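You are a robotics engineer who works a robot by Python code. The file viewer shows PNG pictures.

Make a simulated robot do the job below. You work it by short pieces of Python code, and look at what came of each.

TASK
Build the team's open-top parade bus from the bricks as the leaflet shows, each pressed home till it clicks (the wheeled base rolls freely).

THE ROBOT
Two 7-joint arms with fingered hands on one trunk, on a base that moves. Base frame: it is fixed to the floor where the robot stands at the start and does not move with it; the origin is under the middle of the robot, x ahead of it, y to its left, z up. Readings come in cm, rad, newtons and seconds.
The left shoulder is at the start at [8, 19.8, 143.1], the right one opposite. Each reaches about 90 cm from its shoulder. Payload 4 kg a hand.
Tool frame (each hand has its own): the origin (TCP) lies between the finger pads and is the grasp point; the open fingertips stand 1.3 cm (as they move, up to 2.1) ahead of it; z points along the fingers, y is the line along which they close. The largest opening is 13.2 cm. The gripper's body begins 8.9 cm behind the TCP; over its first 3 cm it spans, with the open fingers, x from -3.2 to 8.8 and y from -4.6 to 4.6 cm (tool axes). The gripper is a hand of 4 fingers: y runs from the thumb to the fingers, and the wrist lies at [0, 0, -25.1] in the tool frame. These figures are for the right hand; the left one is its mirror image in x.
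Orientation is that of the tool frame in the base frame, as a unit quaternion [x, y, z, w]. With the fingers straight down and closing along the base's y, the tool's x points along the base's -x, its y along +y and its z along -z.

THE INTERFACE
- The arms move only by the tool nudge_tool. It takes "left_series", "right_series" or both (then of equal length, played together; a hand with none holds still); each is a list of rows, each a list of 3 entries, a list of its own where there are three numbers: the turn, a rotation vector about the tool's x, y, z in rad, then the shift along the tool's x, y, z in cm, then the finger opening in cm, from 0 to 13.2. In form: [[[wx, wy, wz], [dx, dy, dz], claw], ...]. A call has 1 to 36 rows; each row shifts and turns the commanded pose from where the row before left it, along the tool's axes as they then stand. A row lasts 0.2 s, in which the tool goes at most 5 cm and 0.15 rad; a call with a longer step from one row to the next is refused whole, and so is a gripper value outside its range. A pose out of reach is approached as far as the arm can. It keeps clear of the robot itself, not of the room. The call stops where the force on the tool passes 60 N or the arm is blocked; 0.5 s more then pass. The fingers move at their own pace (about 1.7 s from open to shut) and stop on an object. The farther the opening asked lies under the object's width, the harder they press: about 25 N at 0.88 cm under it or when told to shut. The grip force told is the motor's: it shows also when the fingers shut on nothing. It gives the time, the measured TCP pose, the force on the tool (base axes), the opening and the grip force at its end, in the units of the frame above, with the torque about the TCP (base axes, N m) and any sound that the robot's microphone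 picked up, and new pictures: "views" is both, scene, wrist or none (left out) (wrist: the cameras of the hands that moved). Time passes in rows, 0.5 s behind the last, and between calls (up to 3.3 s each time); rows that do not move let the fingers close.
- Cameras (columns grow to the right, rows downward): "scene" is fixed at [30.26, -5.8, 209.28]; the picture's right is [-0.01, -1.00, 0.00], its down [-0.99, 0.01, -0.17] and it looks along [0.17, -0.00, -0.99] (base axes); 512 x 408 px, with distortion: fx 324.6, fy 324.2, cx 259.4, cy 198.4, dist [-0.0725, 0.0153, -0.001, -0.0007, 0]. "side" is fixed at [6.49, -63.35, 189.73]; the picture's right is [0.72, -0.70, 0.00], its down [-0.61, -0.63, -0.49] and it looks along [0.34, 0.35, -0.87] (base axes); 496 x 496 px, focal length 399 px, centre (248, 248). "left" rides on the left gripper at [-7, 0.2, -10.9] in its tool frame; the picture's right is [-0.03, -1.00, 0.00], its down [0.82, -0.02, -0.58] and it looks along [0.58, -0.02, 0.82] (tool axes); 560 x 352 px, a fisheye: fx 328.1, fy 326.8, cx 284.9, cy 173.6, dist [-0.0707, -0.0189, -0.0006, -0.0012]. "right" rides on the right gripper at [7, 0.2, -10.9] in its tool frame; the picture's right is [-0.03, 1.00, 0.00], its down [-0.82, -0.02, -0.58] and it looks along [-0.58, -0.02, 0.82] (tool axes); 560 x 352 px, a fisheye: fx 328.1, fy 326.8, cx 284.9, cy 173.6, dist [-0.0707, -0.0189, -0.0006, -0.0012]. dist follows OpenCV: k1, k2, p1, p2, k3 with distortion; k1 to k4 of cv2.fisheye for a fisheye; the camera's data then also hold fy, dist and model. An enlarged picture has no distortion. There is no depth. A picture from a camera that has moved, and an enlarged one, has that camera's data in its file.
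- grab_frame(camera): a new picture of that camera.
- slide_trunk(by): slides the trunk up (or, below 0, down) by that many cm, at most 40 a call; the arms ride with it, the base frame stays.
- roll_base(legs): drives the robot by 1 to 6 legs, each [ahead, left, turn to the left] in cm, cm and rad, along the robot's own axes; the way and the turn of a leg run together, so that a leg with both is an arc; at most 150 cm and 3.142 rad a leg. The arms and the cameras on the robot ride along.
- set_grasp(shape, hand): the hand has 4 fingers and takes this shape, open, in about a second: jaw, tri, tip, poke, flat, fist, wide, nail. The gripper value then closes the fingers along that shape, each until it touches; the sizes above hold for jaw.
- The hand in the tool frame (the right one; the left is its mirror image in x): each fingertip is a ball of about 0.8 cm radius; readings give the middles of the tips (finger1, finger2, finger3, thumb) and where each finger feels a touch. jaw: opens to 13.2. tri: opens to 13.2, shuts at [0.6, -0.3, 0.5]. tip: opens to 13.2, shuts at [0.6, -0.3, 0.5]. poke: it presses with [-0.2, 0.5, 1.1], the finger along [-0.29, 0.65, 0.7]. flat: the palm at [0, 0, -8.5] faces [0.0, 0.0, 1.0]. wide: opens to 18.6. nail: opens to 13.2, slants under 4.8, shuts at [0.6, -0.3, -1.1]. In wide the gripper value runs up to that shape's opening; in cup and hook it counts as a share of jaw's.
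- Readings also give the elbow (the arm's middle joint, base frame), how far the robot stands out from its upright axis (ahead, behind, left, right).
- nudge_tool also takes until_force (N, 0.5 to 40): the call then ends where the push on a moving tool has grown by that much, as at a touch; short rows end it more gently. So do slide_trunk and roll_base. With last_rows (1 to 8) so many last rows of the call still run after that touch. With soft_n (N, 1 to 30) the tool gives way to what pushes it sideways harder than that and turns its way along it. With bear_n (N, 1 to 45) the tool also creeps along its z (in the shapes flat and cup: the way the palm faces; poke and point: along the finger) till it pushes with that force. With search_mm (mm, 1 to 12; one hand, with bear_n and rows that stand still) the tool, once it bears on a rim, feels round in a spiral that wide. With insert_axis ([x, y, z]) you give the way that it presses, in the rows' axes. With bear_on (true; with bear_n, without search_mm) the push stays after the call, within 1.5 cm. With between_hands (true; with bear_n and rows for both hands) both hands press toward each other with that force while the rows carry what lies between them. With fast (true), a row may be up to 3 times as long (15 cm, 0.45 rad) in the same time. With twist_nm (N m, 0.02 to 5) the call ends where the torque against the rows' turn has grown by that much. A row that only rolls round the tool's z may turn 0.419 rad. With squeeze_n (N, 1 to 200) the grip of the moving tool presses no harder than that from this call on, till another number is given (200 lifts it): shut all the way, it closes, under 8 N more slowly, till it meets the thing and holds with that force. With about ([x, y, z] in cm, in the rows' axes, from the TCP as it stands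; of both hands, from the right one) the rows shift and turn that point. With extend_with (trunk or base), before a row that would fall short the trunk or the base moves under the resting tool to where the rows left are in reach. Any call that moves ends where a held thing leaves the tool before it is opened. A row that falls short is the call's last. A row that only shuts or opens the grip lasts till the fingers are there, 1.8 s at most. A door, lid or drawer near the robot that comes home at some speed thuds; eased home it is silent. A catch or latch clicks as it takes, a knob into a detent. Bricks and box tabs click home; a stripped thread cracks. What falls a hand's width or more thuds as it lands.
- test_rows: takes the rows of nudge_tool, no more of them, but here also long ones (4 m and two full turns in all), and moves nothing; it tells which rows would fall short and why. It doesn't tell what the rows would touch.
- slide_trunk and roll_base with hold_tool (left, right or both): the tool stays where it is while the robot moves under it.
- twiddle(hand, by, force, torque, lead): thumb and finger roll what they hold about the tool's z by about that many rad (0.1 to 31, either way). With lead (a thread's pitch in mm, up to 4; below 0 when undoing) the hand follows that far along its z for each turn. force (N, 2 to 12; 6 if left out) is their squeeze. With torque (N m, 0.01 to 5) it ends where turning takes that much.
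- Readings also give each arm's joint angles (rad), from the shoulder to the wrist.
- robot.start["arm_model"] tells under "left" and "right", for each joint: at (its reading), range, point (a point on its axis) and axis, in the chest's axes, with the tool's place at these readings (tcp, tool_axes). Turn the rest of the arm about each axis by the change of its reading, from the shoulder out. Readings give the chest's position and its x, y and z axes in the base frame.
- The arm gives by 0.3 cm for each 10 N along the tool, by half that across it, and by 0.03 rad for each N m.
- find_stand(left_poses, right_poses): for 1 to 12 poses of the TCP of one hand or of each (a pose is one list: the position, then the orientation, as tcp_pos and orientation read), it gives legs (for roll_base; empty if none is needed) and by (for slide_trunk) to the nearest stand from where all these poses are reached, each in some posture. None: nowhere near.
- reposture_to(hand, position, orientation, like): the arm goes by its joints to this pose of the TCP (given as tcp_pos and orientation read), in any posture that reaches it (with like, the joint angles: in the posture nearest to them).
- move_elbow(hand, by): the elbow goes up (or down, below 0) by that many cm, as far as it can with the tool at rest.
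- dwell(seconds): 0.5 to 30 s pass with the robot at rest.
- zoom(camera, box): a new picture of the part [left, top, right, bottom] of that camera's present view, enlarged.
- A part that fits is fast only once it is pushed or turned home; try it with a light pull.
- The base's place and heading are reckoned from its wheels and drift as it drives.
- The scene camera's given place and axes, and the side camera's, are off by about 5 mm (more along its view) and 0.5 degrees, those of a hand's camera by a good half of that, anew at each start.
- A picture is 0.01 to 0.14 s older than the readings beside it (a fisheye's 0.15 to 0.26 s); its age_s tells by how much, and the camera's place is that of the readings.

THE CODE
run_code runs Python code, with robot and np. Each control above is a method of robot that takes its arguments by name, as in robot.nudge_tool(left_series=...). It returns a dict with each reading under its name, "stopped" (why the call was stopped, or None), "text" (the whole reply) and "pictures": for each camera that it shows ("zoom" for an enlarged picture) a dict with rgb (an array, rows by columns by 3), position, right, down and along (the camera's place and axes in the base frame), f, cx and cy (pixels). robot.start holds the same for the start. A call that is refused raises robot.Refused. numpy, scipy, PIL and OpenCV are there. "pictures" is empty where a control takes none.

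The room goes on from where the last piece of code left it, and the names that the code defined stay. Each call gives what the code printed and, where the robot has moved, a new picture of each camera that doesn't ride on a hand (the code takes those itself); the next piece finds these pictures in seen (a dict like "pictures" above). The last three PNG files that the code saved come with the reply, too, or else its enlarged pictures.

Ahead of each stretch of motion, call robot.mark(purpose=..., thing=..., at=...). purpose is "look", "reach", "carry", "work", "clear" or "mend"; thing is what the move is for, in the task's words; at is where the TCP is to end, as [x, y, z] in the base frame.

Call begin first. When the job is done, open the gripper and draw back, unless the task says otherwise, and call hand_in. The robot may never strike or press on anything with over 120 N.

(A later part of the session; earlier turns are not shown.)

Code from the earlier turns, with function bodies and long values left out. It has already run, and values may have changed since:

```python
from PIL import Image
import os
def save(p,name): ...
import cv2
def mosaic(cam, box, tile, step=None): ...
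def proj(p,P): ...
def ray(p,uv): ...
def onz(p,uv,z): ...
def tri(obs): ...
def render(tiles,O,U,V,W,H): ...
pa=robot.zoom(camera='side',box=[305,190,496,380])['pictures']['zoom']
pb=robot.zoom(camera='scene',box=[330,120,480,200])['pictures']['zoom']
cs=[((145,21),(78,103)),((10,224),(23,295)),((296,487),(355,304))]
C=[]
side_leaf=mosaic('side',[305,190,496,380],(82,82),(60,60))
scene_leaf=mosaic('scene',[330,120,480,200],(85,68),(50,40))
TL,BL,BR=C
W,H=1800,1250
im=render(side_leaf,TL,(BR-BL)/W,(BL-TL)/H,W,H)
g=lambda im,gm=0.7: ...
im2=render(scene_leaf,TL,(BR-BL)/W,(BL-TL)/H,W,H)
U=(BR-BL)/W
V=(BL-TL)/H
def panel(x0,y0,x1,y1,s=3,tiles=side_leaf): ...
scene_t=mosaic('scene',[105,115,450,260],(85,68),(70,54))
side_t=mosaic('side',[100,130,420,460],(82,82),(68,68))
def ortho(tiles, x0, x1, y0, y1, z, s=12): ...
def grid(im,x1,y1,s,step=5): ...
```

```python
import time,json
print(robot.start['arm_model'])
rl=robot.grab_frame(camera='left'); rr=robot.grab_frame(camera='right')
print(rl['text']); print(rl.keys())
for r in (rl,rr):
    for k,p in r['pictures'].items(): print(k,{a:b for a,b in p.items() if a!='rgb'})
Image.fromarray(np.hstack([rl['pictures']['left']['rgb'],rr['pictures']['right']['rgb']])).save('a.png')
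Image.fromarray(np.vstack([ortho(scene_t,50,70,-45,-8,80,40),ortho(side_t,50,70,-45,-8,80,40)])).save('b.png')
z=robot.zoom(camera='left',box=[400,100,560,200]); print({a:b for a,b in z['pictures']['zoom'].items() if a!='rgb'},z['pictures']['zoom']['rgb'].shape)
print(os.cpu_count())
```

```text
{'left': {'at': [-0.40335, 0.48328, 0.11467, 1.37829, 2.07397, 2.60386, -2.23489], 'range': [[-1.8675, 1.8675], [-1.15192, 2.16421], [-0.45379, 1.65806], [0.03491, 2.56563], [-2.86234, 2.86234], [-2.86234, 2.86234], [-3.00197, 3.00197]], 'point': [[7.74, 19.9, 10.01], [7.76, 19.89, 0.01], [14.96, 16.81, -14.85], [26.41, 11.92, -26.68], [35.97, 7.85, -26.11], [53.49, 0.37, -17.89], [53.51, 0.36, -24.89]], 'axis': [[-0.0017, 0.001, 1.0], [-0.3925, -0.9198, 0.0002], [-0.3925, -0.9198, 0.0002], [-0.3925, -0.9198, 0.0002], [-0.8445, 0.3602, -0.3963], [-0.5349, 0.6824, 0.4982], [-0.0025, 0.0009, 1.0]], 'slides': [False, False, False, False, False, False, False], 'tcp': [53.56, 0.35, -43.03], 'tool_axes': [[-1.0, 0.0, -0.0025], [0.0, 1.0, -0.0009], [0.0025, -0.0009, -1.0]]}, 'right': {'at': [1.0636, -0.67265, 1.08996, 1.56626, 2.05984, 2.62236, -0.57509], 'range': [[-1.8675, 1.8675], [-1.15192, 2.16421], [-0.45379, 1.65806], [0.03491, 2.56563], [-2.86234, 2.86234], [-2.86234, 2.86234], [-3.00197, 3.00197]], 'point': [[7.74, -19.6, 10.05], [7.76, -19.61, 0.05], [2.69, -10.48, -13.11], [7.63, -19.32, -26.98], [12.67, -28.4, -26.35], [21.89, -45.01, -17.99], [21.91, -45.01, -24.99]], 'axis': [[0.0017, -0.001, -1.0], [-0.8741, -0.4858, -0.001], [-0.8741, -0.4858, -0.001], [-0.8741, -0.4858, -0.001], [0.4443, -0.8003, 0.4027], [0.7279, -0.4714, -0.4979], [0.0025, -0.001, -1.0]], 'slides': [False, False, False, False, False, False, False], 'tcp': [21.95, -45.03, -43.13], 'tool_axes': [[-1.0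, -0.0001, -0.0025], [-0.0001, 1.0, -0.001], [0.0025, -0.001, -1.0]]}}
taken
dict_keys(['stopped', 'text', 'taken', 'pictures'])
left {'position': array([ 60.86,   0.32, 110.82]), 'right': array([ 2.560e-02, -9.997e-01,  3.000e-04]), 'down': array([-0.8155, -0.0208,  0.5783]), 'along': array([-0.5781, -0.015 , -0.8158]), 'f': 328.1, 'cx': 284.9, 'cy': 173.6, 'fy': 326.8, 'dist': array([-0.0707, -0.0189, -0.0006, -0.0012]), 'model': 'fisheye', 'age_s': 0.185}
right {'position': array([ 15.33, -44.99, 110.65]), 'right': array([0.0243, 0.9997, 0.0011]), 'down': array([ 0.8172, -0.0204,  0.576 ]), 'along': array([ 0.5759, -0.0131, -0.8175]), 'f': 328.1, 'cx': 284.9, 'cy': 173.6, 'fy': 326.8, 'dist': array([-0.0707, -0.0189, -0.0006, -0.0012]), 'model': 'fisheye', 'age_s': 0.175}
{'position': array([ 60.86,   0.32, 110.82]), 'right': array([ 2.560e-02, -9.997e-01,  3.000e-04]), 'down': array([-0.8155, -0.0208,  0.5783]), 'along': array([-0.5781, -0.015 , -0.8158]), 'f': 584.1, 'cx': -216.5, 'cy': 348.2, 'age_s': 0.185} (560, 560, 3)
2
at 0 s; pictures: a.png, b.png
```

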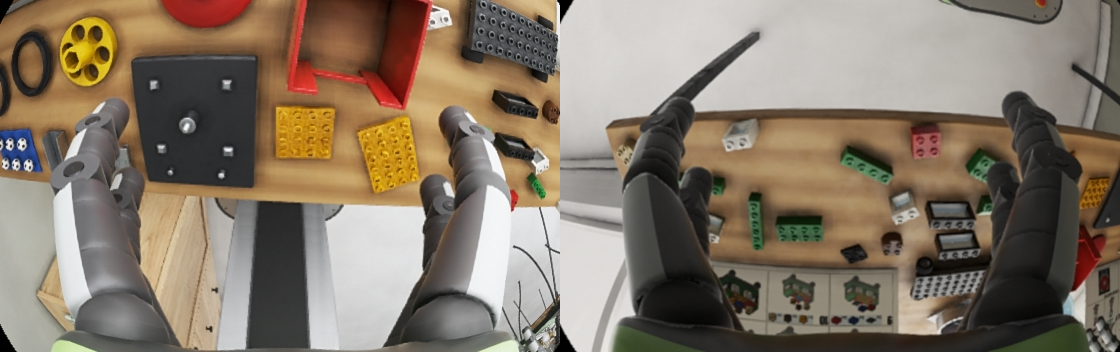

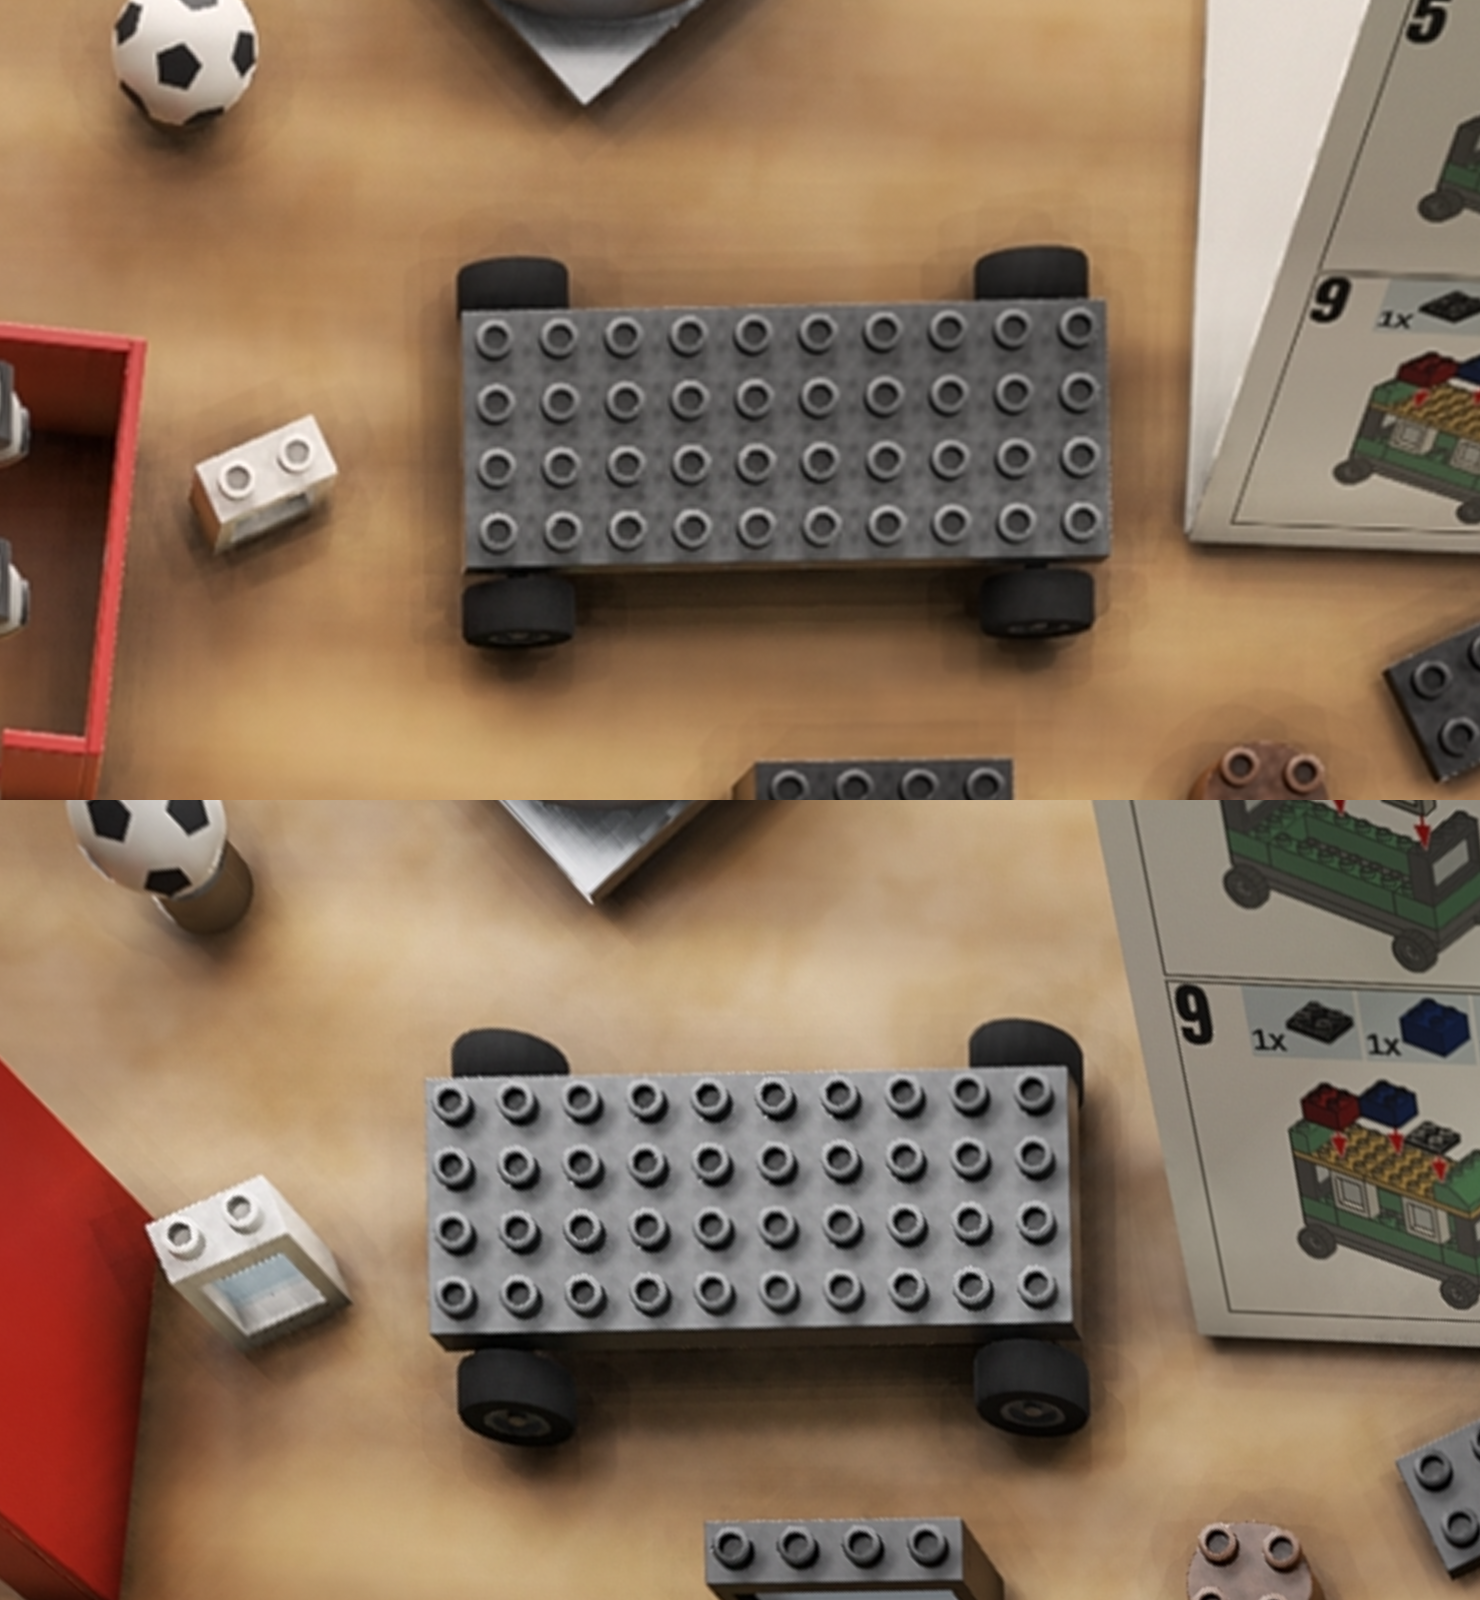

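```python
src=r'''
import numpy as np, cv2
from PIL import Image
from scipy.spatial.transform import Rotation as Rot
from scipy.optimize import least_squares
from scipy.ndimage import map_coordinates
np.set_printoptions(precision=3,suppress=True,linewidth=150)
def T(R=np.eye(3),p=(0,0,0)):
    M=np.eye(4);M[:3,:3]=R;M[:3,3]=p;return M
def ex(v): return T(Rot.from_rotvec(v[3:6]).as_matrix(),v[:3])
def lg(M): return np.r_[M[:3,3],Rot.from_matrix(M[:3,:3]).as_rotvec()]
inv=np.linalg.inv
def Rz(a): return Rot.from_rotvec([0,0,a]).as_matrix()
def flat(x,y,z,deg): return T(Rz(np.radians(deg)),[x,y,z])
def ap(M,P): return np.asarray(P,float)@M[:3,:3].T+M[:3,3]
def yaw(M): return np.degrees(np.arctan2(M[1,0],M[0,0]))
def camT(p):
    R=np.stack([p['right'],p['down'],p['along']],1); u,s,vt=np.linalg.svd(R)
    return T(u@vt,p['position'])
CORR={c:np.zeros(6) for c in ('scene','side','left','right')}
NATIVE={'scene':(512,408,324.6,324.2,259.4,198.4),'side':(496,496,399,399,248,248),'left':(560,352,328.1,326.8,284.9,173.6),'right':(560,352,328.1,326.8,284.9,173.6)}
def native(cam,xy):
    W,H,fx,fy,cx,cy=NATIVE[cam]; xy=np.atleast_2d(xy); r=np.linalg.norm(xy,axis=1)+1e-9
    if cam=='scene': k=1-0.0725*r**2+0.0153*r**4
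    elif cam=='side': k=np.ones_like(r)
    else:
        t=np.arctan(r); k=t*(1-0.0707*t**2-0.0189*t**4-0.0006*t**6-0.0012*t**8)/r
    return np.stack([cx+fx*xy[:,0]*k,cy+fy*xy[:,1]*k],1)
class View:
    def __init__(s,cam,Tn,img,f,cx,cy,valid):
        s.cam=cam;s.Tn=Tn;s.img=img;s.f=f;s.cx=cx;s.cy=cy;s.valid=valid;s.d=np.zeros(6);s._g={}
    def pose(s,corr=None,d=None):
        return s.Tn@ex(s.d if d is None else d)@ex(CORR[s.cam] if corr is None else corr)
    def pc(s,Q): return np.stack([s.cx+s.f*Q[...,0]/Q[...,2],s.cy+s.f*Q[...,1]/Q[...,2]],-1)
    def proj(s,P): return s.pc(ap(inv(s.pose()),P))
    def ray(s,uv):
        uv=np.atleast_2d(np.asarray(uv,float)); d=np.c_[(uv[:,0]-s.cx)/s.f,(uv[:,1]-s.cy)/s.f,np.ones(len(uv))]
        M=s.pose(); return M[:3,3],d@M[:3,:3].T
    def onz(s,uv,z):
        o,d=s.ray(uv); return o+d*((z-o[2])/d[:,2])[:,None]
    def sm(s,sig):
        sig=round(sig,1)
        if sig not in s._g:
            if len(s._g)>2: s._g.clear()
            s._g[sig]=cv2.GaussianBlur((255*(s.img/255.)**0.7).astype(np.float32),(0,0),max(sig,0.5))
        return s._g[sig]
def compose(cam,tiles,f,lim):
    x0,x1,y0,y1=lim; W=int((x1-x0)*f);H=int((y1-y0)*f); cx=-x0*f; cy=-y0*f
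    acc=np.zeros((H,W,3),np.float32);ws=np.zeros((H,W),np.float32)
    for p in tiles:
        h,w=p['rgb'].shape[:2]; k=f/p['f']
        A=np.array([[k,0,cx-k*p['cx']],[0,k,cy-k*p['cy']]])
        jj,ii=np.meshgrid(np.arange(w),np.arange(h)); wt=np.clip(np.minimum(np.minimum(jj,w-1-jj),np.minimum(ii,h-1-ii))-2,0,30).astype(np.float32)*p['f']/1000
        im=p['rgb'].astype(np.float32)
        if k<0.8: im=cv2.GaussianBlur(im,(0,0),0.4/k)
        im=cv2.warpAffine(im,A,(W,H),flags=cv2.INTER_CUBIC,borderMode=cv2.BORDER_REPLICATE); wt=cv2.warpAffine(wt,A,(W,H))
        acc+=im*wt[...,None];ws+=wt
    return View(cam,camT(tiles[0]),np.clip(acc/np.maximum(ws,1e-6)[...,None],0,255).astype(np.uint8),f,cx,cy,ws>0)
def snap(robot,cam,P=None,f=None,lim=None):
    W,H,fx,fy,cx,cy=NATIVE[cam]
    if f is None: f={'scene':1950,'side':2390}.get(cam,1000)
    if lim is None:
        if P is None: lim=(-1.0,1.0,-0.62,0.62)
        else:
            Tn=camT(robot.grab_frame(camera=cam)['pictures'][cam]); Q=ap(inv(Tn@ex(CORR[cam])),P); Q=Q[Q[:,2]>1]; xy=Q[:,:2]/Q[:,2:]
            lim=(max(xy[:,0].min(),-1.15),min(xy[:,0].max(),1.15),max(xy[:,1].min(),-0.68),min(xy[:,1].max(),0.68))
    x0,x1,y0,y1=lim; hand=cam in('left','right')
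    tw=W/f*(0.9 if hand else 1); th=(W if hand else H)/f*(0.9 if hand else 1)
    def cen(a,b,t):
        n=int(max(1,np.ceil((b-a-t*0.94)/(t*0.85))+1))
        return [(a+b)/2] if n==1 else np.linspace(a+t*0.47,b-t*0.47,n)
    tiles=[]
    for y in cen(y0,y1,th):
        for x in cen(x0,x1,tw):
            e=native(cam,np.array([[x-tw/2,y],[x+tw/2,y],[x,y-th/2],[x,y+th/2]]))
            b=[max(0,e[0,0]),max(0,e[2,1]),min(W,e[1,0]),min(H,e[3,1])]
            if b[2]-b[0]<10 or b[3]-b[1]<10: continue
            tiles.append(robot.zoom(camera=cam,box=[int(round(v)) for v in b])['pictures']['zoom'])
    return compose(cam,tiles,f,lim)
def boxpts(c,h):
    return np.array([[c[0]+a*h[0],c[1]+b*h[1],c[2]+d*h[2]] for a in(-1,1) for b in(-1,1) for d in(-1,1)],float)
def put(im,name,mx=1500):
    k=mx/max(im.shape[:2])
    if k<1: im=cv2.resize(im,None,fx=k,fy=k,interpolation=cv2.INTER_AREA)
    Image.fromarray(im).save(name)
def gam(im,gm=0.7): return (255*(im/255.)**gm).astype(np.uint8)
'''
open('vis.py','w').write(src); exec(src)
V0={}
V0['scene']=snap(robot,'scene',np.vstack([boxpts([58,-12,78],[30,70,1]),boxpts([22,-45,100],[4,10,2])]))
V0['side']=snap(robot,'side',np.vstack([boxpts([58,-30,78],[28,50,1]),boxpts([22,-45,100],[4,10,2]),boxpts([54,0,100],[4,10,2])]))
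V0['left']=snap(robot,'left',f=1100,lim=(-1.1,1.1,-0.66,0.66)); V0['right']=snap(robot,'right',f=1100,lim=(-1.1,1.1,-0.66,0.66))
for k,v in V0.items(): print(k,v.img.shape)
put(V0['left'].img,'a.png',1900);put(V0['right'].img,'b.png',1900);put(V0['side'].img,'c.png',1900)
```

```text
scene (1064, 2130, 3)
side (1946, 2128, 3)
left (1452, 2420, 3)
right (1452, 2420, 3)
at 0 s; pictures: a.png, b.png, c.png
```

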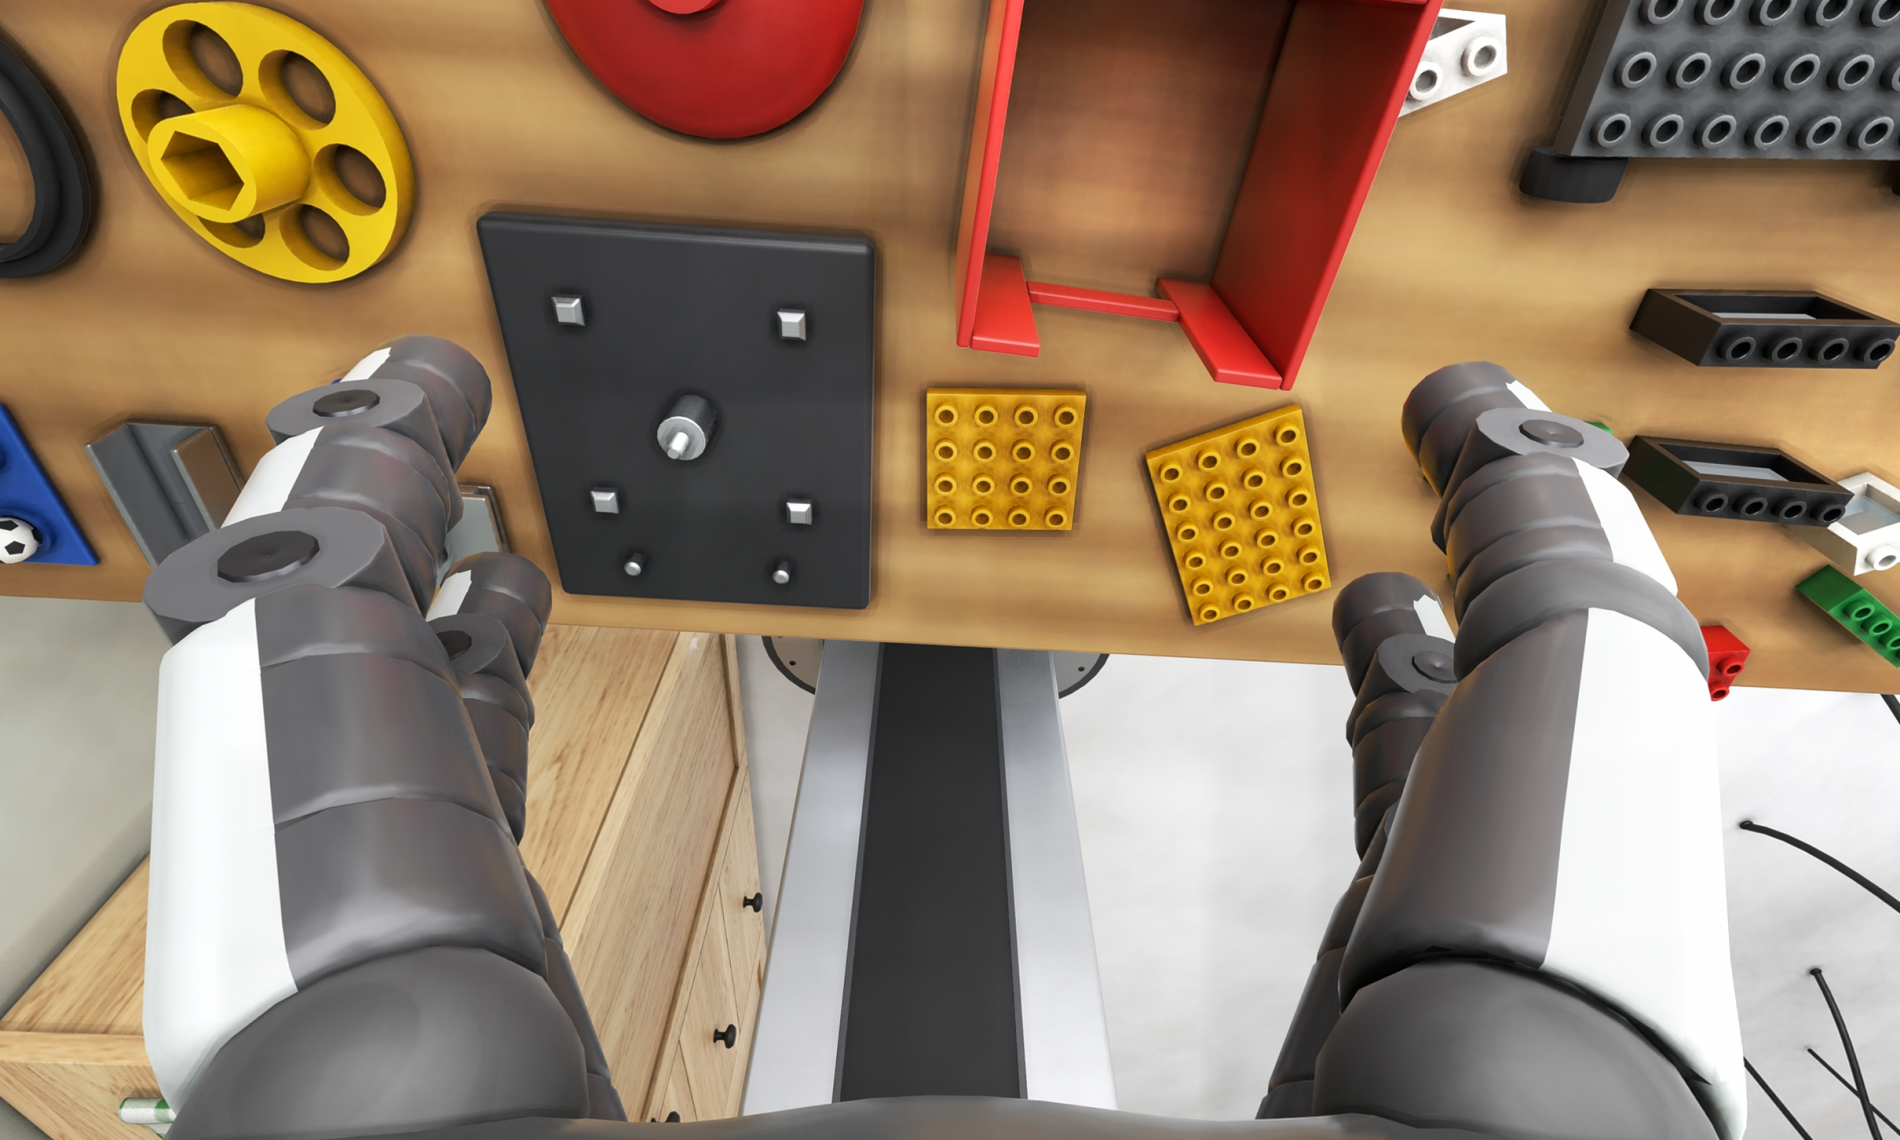

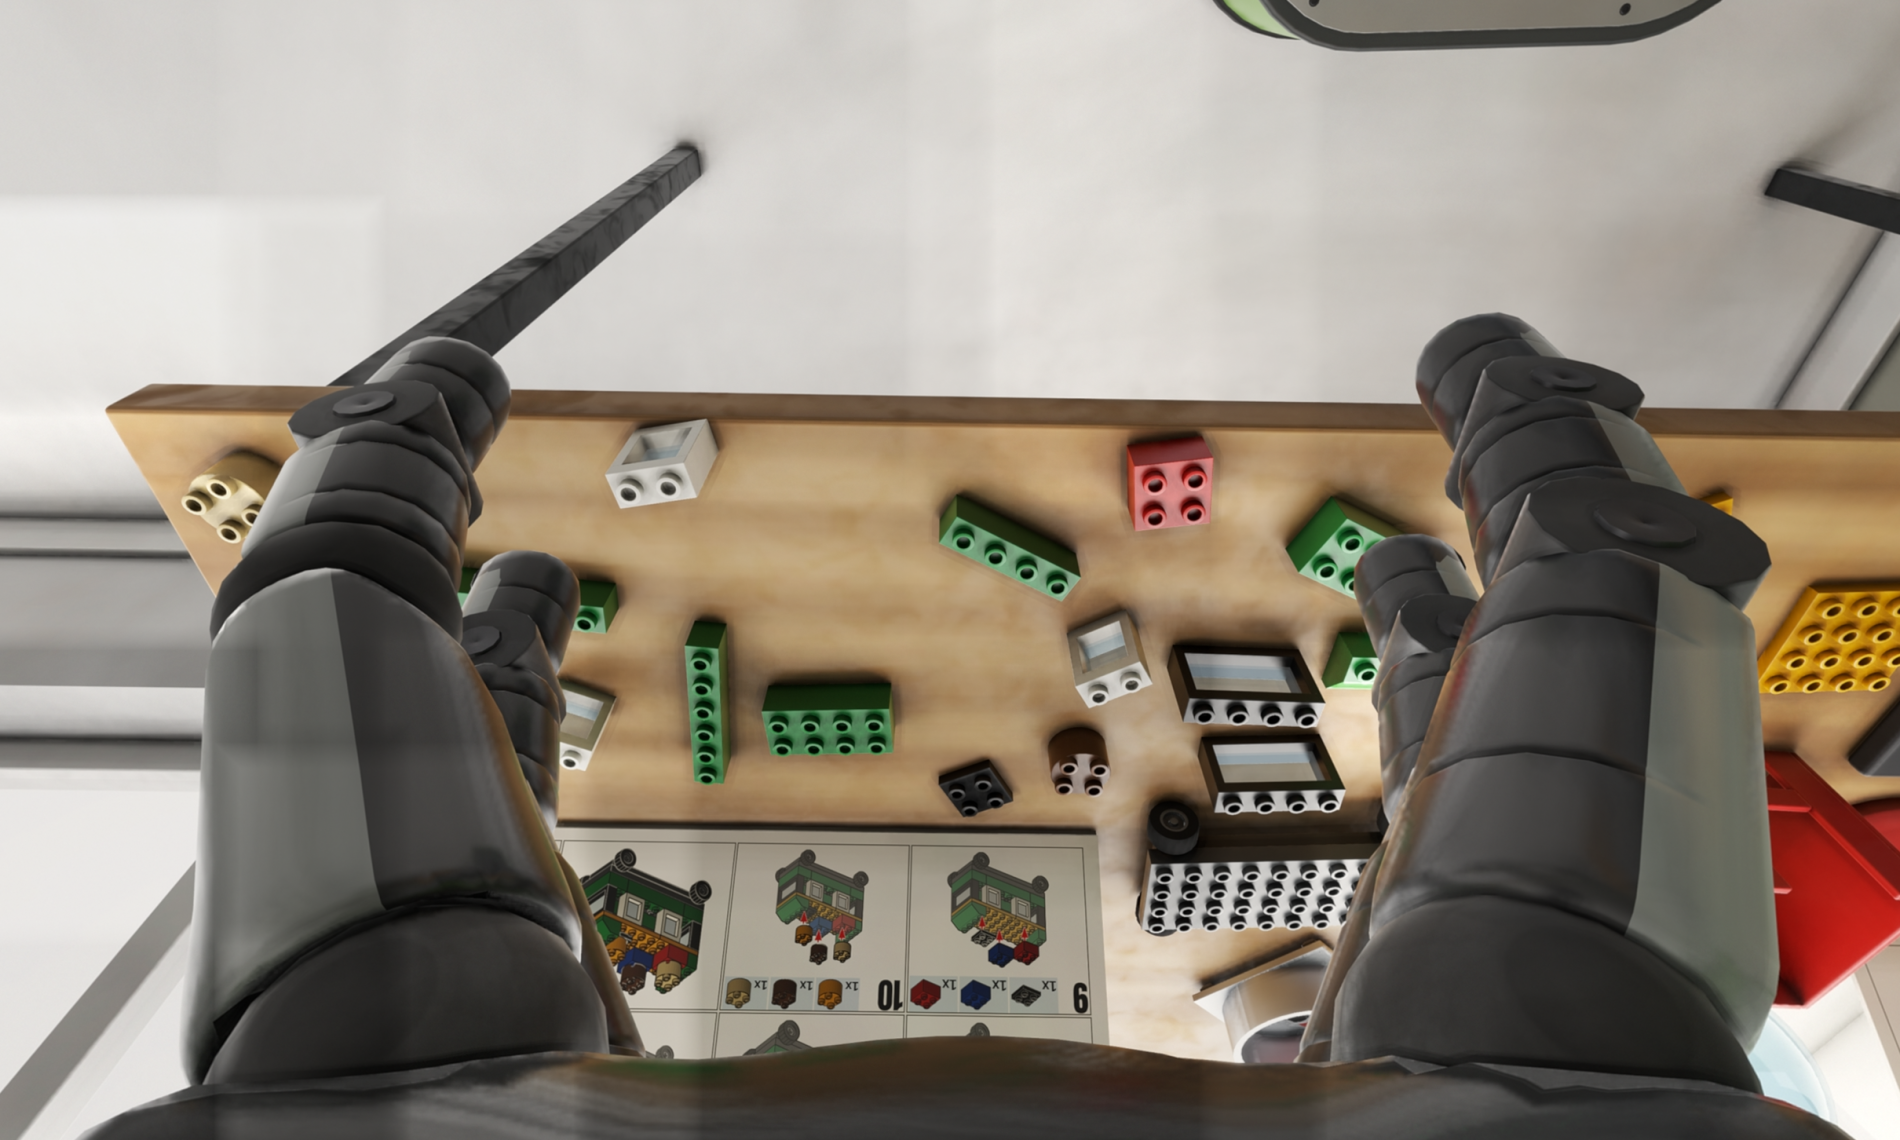

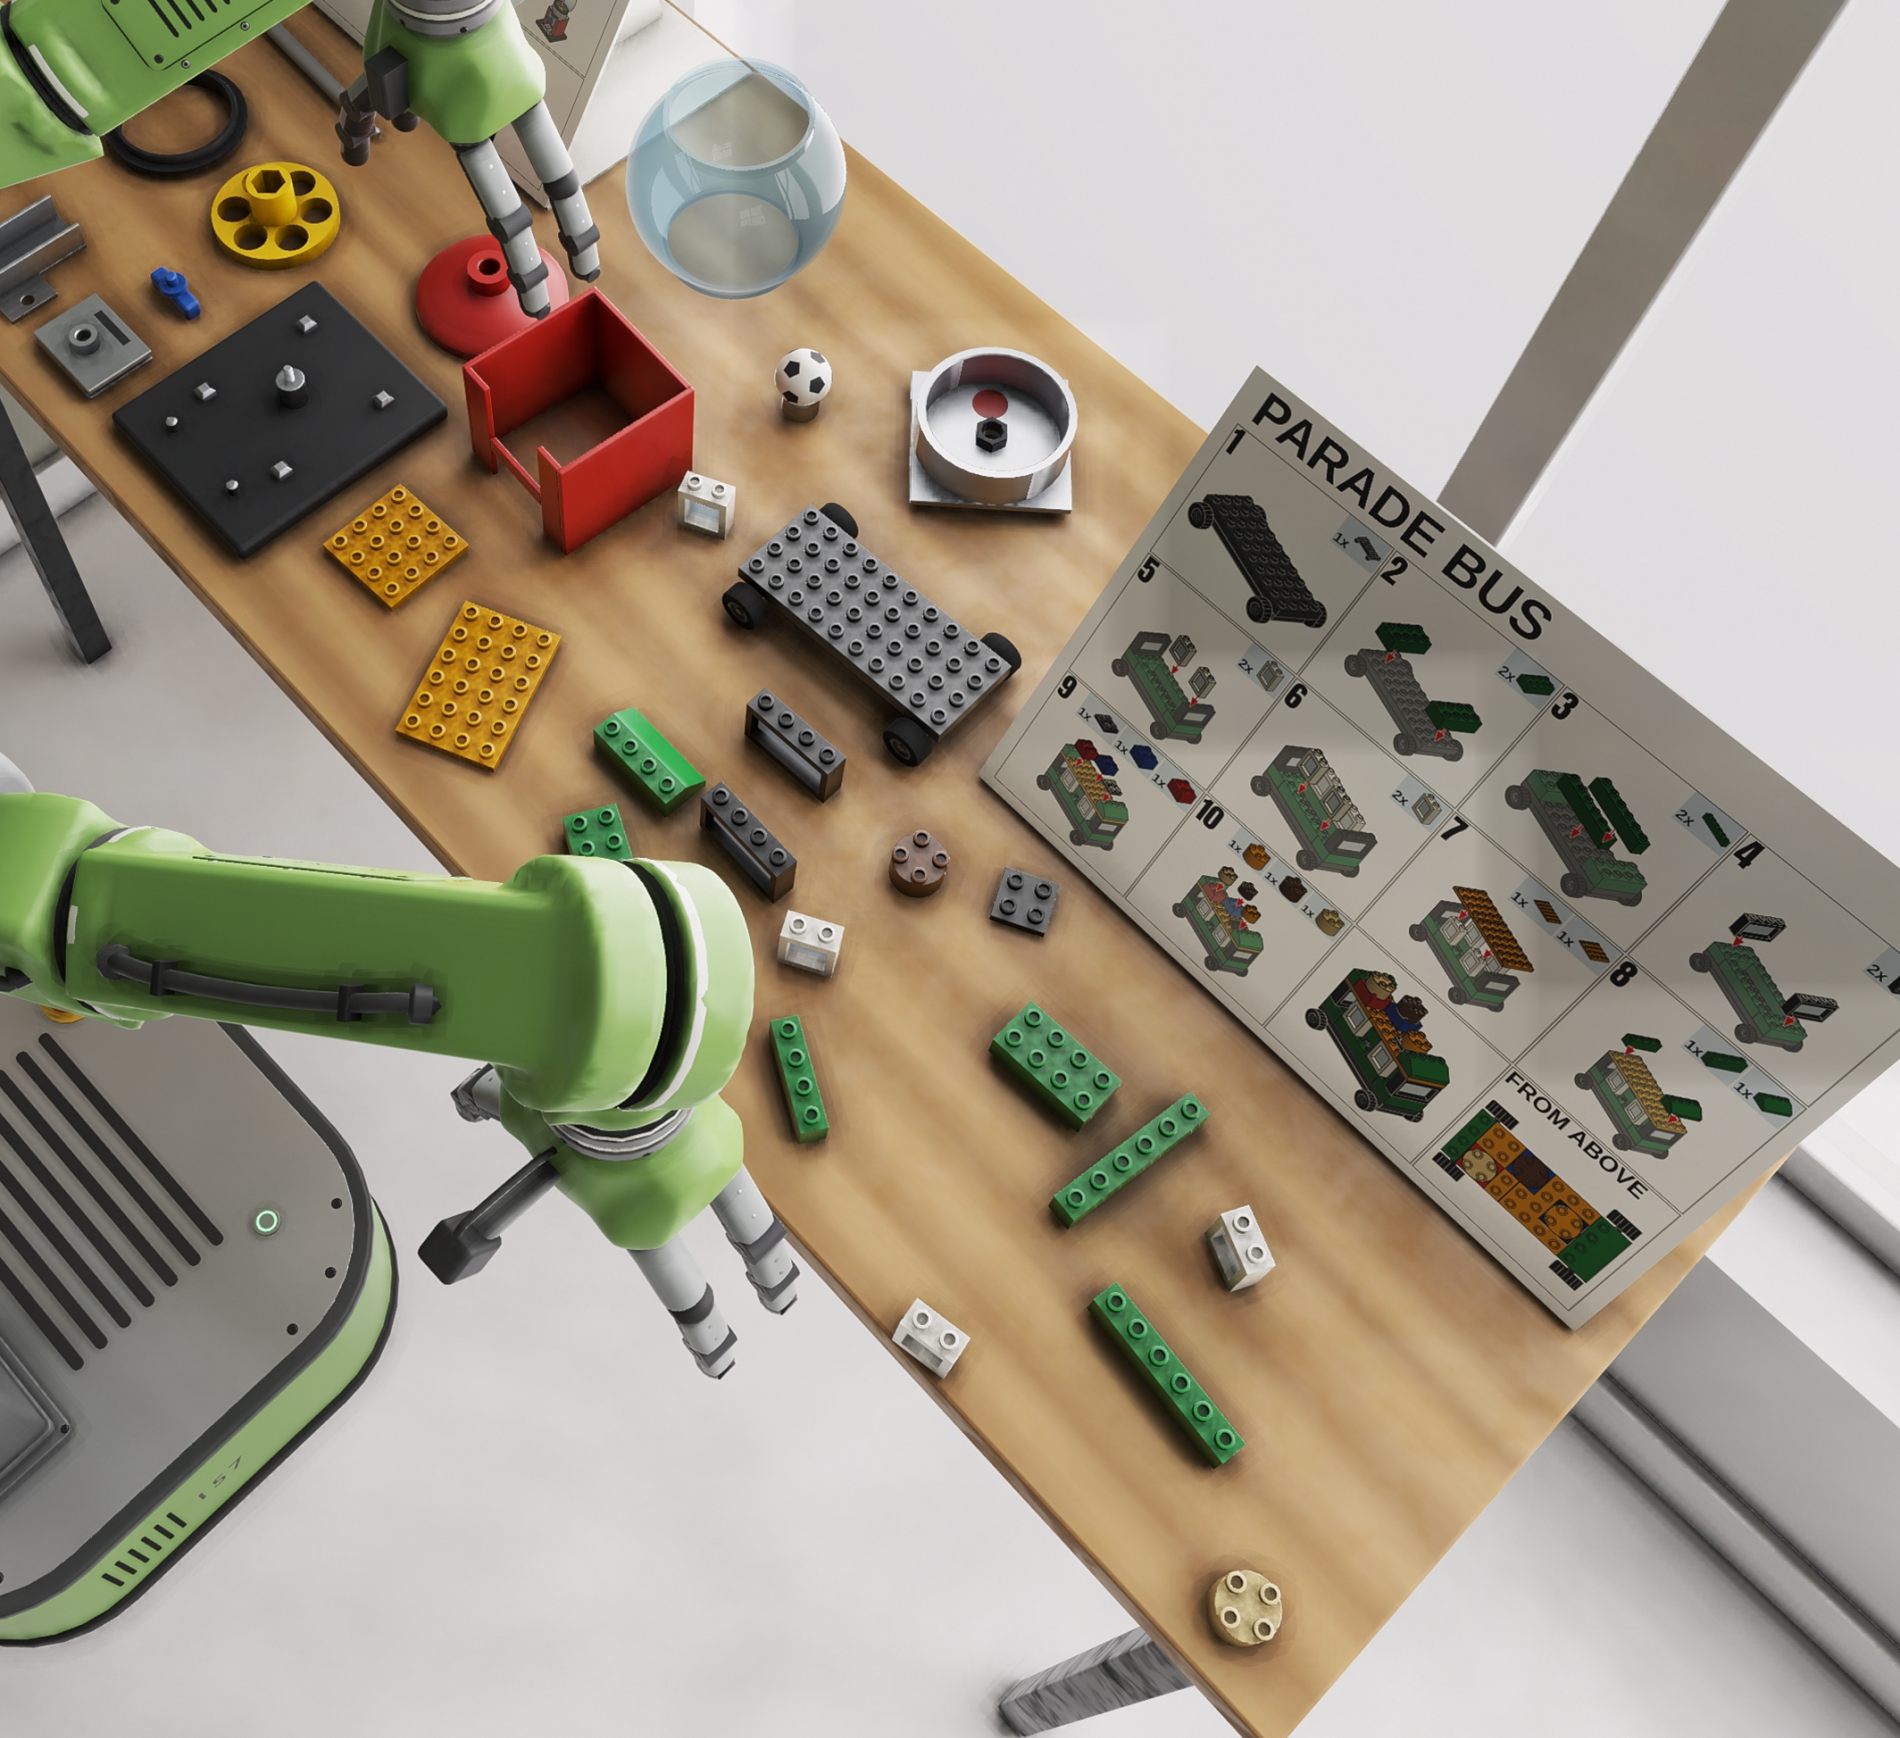

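```python
def so(u,v): return V0['scene'].proj(np.array([[90-v/12,60-u/12,78.]]))[0]
kS=2128/1900;kH=2420/1900
# name: scene ortho, side, left, right, height of stud top
pts={
'p44a':((723,537),(398,497),(946,415),None,.98),'p44b':((781,536),(450,541),(1066,416),None,.98),'p44c':((724,594),(338,541),(945,517),None,.98),'p44d':((782,594),(391,588),(1056,517),None,.98),
'p46a':((838,566),(469,612),(1171,473),None,.98),'p46b':((891,545),(543,639),(1288,435),None,.98),'p46c':((875,656),(411,721),(1210,613),None,.98),'p46d':((927,633),(486,749),(1315,582),None,.98),
'ba':((967,336),(812,518),None,None,None),'bb':((1144,332),(996,667),None,(1158,923),None),'bc':((968,394),(756,564),(1613,130),None,None),'bd':((1145,390),(937,716),None,(1160,874),None),
'kAa':((1057,473),(765,702),(1739,349),(1330,802),None),'kAb':((1116,472),(826,755),(1879,350),(1232,804),None),
'kBa':((1086,551),(720,797),(1712,504),(1306,717),None),'kBb':((1145,553),(779,856),(1829,510),(1204,716),None),
'gBa':((1332,508),(1034,1017),None,(878,745),2.26),'gBb':((1390,508),(1102,1080),None,(783,747),2.26),'gBc':((1332,527),(1014,1037),None,(875,723),2.26),'gBd':((1390,528),(1083,1101),None,(779,724),2.26),
'lAa':((1442,482),(1191,1108),None,(707,777),2.26),'lAb':((1429,580),(1075,1199),None,(701,661),2.26),
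'lBa':((1489,610),(1115,1301),None,None,2.26),'lBb':((1586,625),(1225,1439),None,None,2.26),
'g14a':((1225,629),(789,1029),None,(1058,585),2.26),'g14b':((1277,660),(812,1115),None,(963,539),2.26),
'w4a':((1423,709),(922,1319),None,(668,486),None),'w4b':((1442,707),(948,1339),None,(629,492),None),
'w1a':((889,378),(695,483),(1424,79),None,None),'w1b':((907,371),(718,491),(1484,56),None,None),
}
obs=[]
names=list(pts)
for i,n in enumerate(names):
    a=pts[n]
    obs.append((i,'scene',so(*a[0])))
    for c,u,k in zip(('side','left','right'),a[1:4],(kS,kH,kH)):
        if u: obs.append((i,c,np.array(u)*k))
cams=['scene','side','left','right']
X0=np.array([V0['scene'].onz(so(*pts[n][0]),79)[0] for n in names])
def res(x):
    cr={c:x[6*i:6*i+6] for i,c in enumerate(cams)}; zt=x[24]; X=x[25:].reshape(-1,3); r=[]
    Ms={c:inv(V0[c].pose(cr[c])) for c in cams}
    for i,c,u in obs: r+=list((V0[c].pc(ap(Ms[c],X[i]))-u)/1.0)
    for c in cams:
        s=0.5 if c in('scene','side') else 0.25
        r+=list(cr[c][:3]/s)+list(cr[c][3:]/np.radians(s))
    for i,n in enumerate(names):
        if pts[n][4]: r.append((X[i,2]-zt-pts[n][4])/0.03)
    return np.array(r)
s=least_squares(res,np.r_[np.zeros(24),76,X0.ravel()],loss='soft_l1')
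x=s.x; print('zt',x[24],'rms',np.sqrt(np.mean(s.fun**2)))
for i,c in enumerate(cams): print(c,x[6*i:6*i+3],np.degrees(x[6*i+3:6*i+6]))
X=dict(zip(names,x[25:].reshape(-1,3)))
for n in names: print(n,X[n],round(X[n][2]-x[24],2))
for a,b,k in(('ba','bb',9),('bc','bd',9),('p46a','p46c',5),('lAa','lAb',5),('lBa','lBb',5),('kAa','kAb',3)): print(a,b,np.linalg.norm(X[a]-X[b])/k)
x_init=x.copy()
```

```text
zt 77.92904367652307 rms 0.7954306413142986
scene [ 0.443 -0.014  0.088] [ 0.304 -0.407  0.142]
side [-0.723  0.111 -0.061] [ 0.128  0.329 -0.035]
left [-0.116 -0.131  0.129] [-0.199 -0.035 -0.074]
right [-0.074  0.204 -0.124] [-0.135 -0.138 -0.104]
p44a [45.854  0.213 78.902] 0.97
p44b [45.946 -4.577 78.911] 0.98
p44c [41.057  0.161 78.912] 0.98
p44d [41.17  -4.639 78.908] 0.98
p46a [43.462 -9.224 78.913] 0.98
p46b [ 45.335 -13.664  78.912] 0.98
p46c [ 36.08  -12.346  78.91 ] 0.98
p46d [ 38.008 -16.74   78.914] 0.98
ba [ 61.926 -19.765  81.233] 3.3
bb [ 62.186 -34.131  81.264] 3.34
bc [ 57.053 -19.794  81.486] 3.56
bd [ 57.45  -34.218  81.262] 3.33
kAa [ 50.557 -26.868  82.106] 4.18
kAb [ 50.647 -31.701  82.084] 4.16
kBa [ 44.435 -29.298  82.101] 4.17
kBb [ 44.253 -34.033  82.042] 4.11
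gBa [ 48.    -49.616  80.183] 2.25
gBb [ 47.982 -54.418  80.189] 2.26
gBc [ 46.413 -49.624  80.184] 2.26
gBd [ 46.363 -54.419  80.182] 2.25
lAa [ 50.14  -58.678  80.194] 2.26
lAb [ 42.113 -57.51   80.191] 2.26
lBa [ 39.625 -62.273  80.194] 2.27
lBb [ 38.389 -70.222  80.194] 2.26
g14a [ 38.088 -40.921  80.18 ] 2.25
g14b [ 35.564 -45.068  80.188] 2.26
w4a [ 31.519 -56.22   82.265] 4.34
w4b [ 31.703 -57.738  82.333] 4.4
w1a [ 58.286 -13.368  81.944] 4.01
w1b [ 58.9   -14.832  82.034] 4.11
ba bb 1.5964331281373347
bc bd 1.6034373235871167
p46a p46c 1.6029040740810712
lAa lAb 1.622360885820943
lBa lBb 1.6088472446644544
kAa kAb 1.6114092475859019
at 0 s; pictures: none, as the robot has not moved
```

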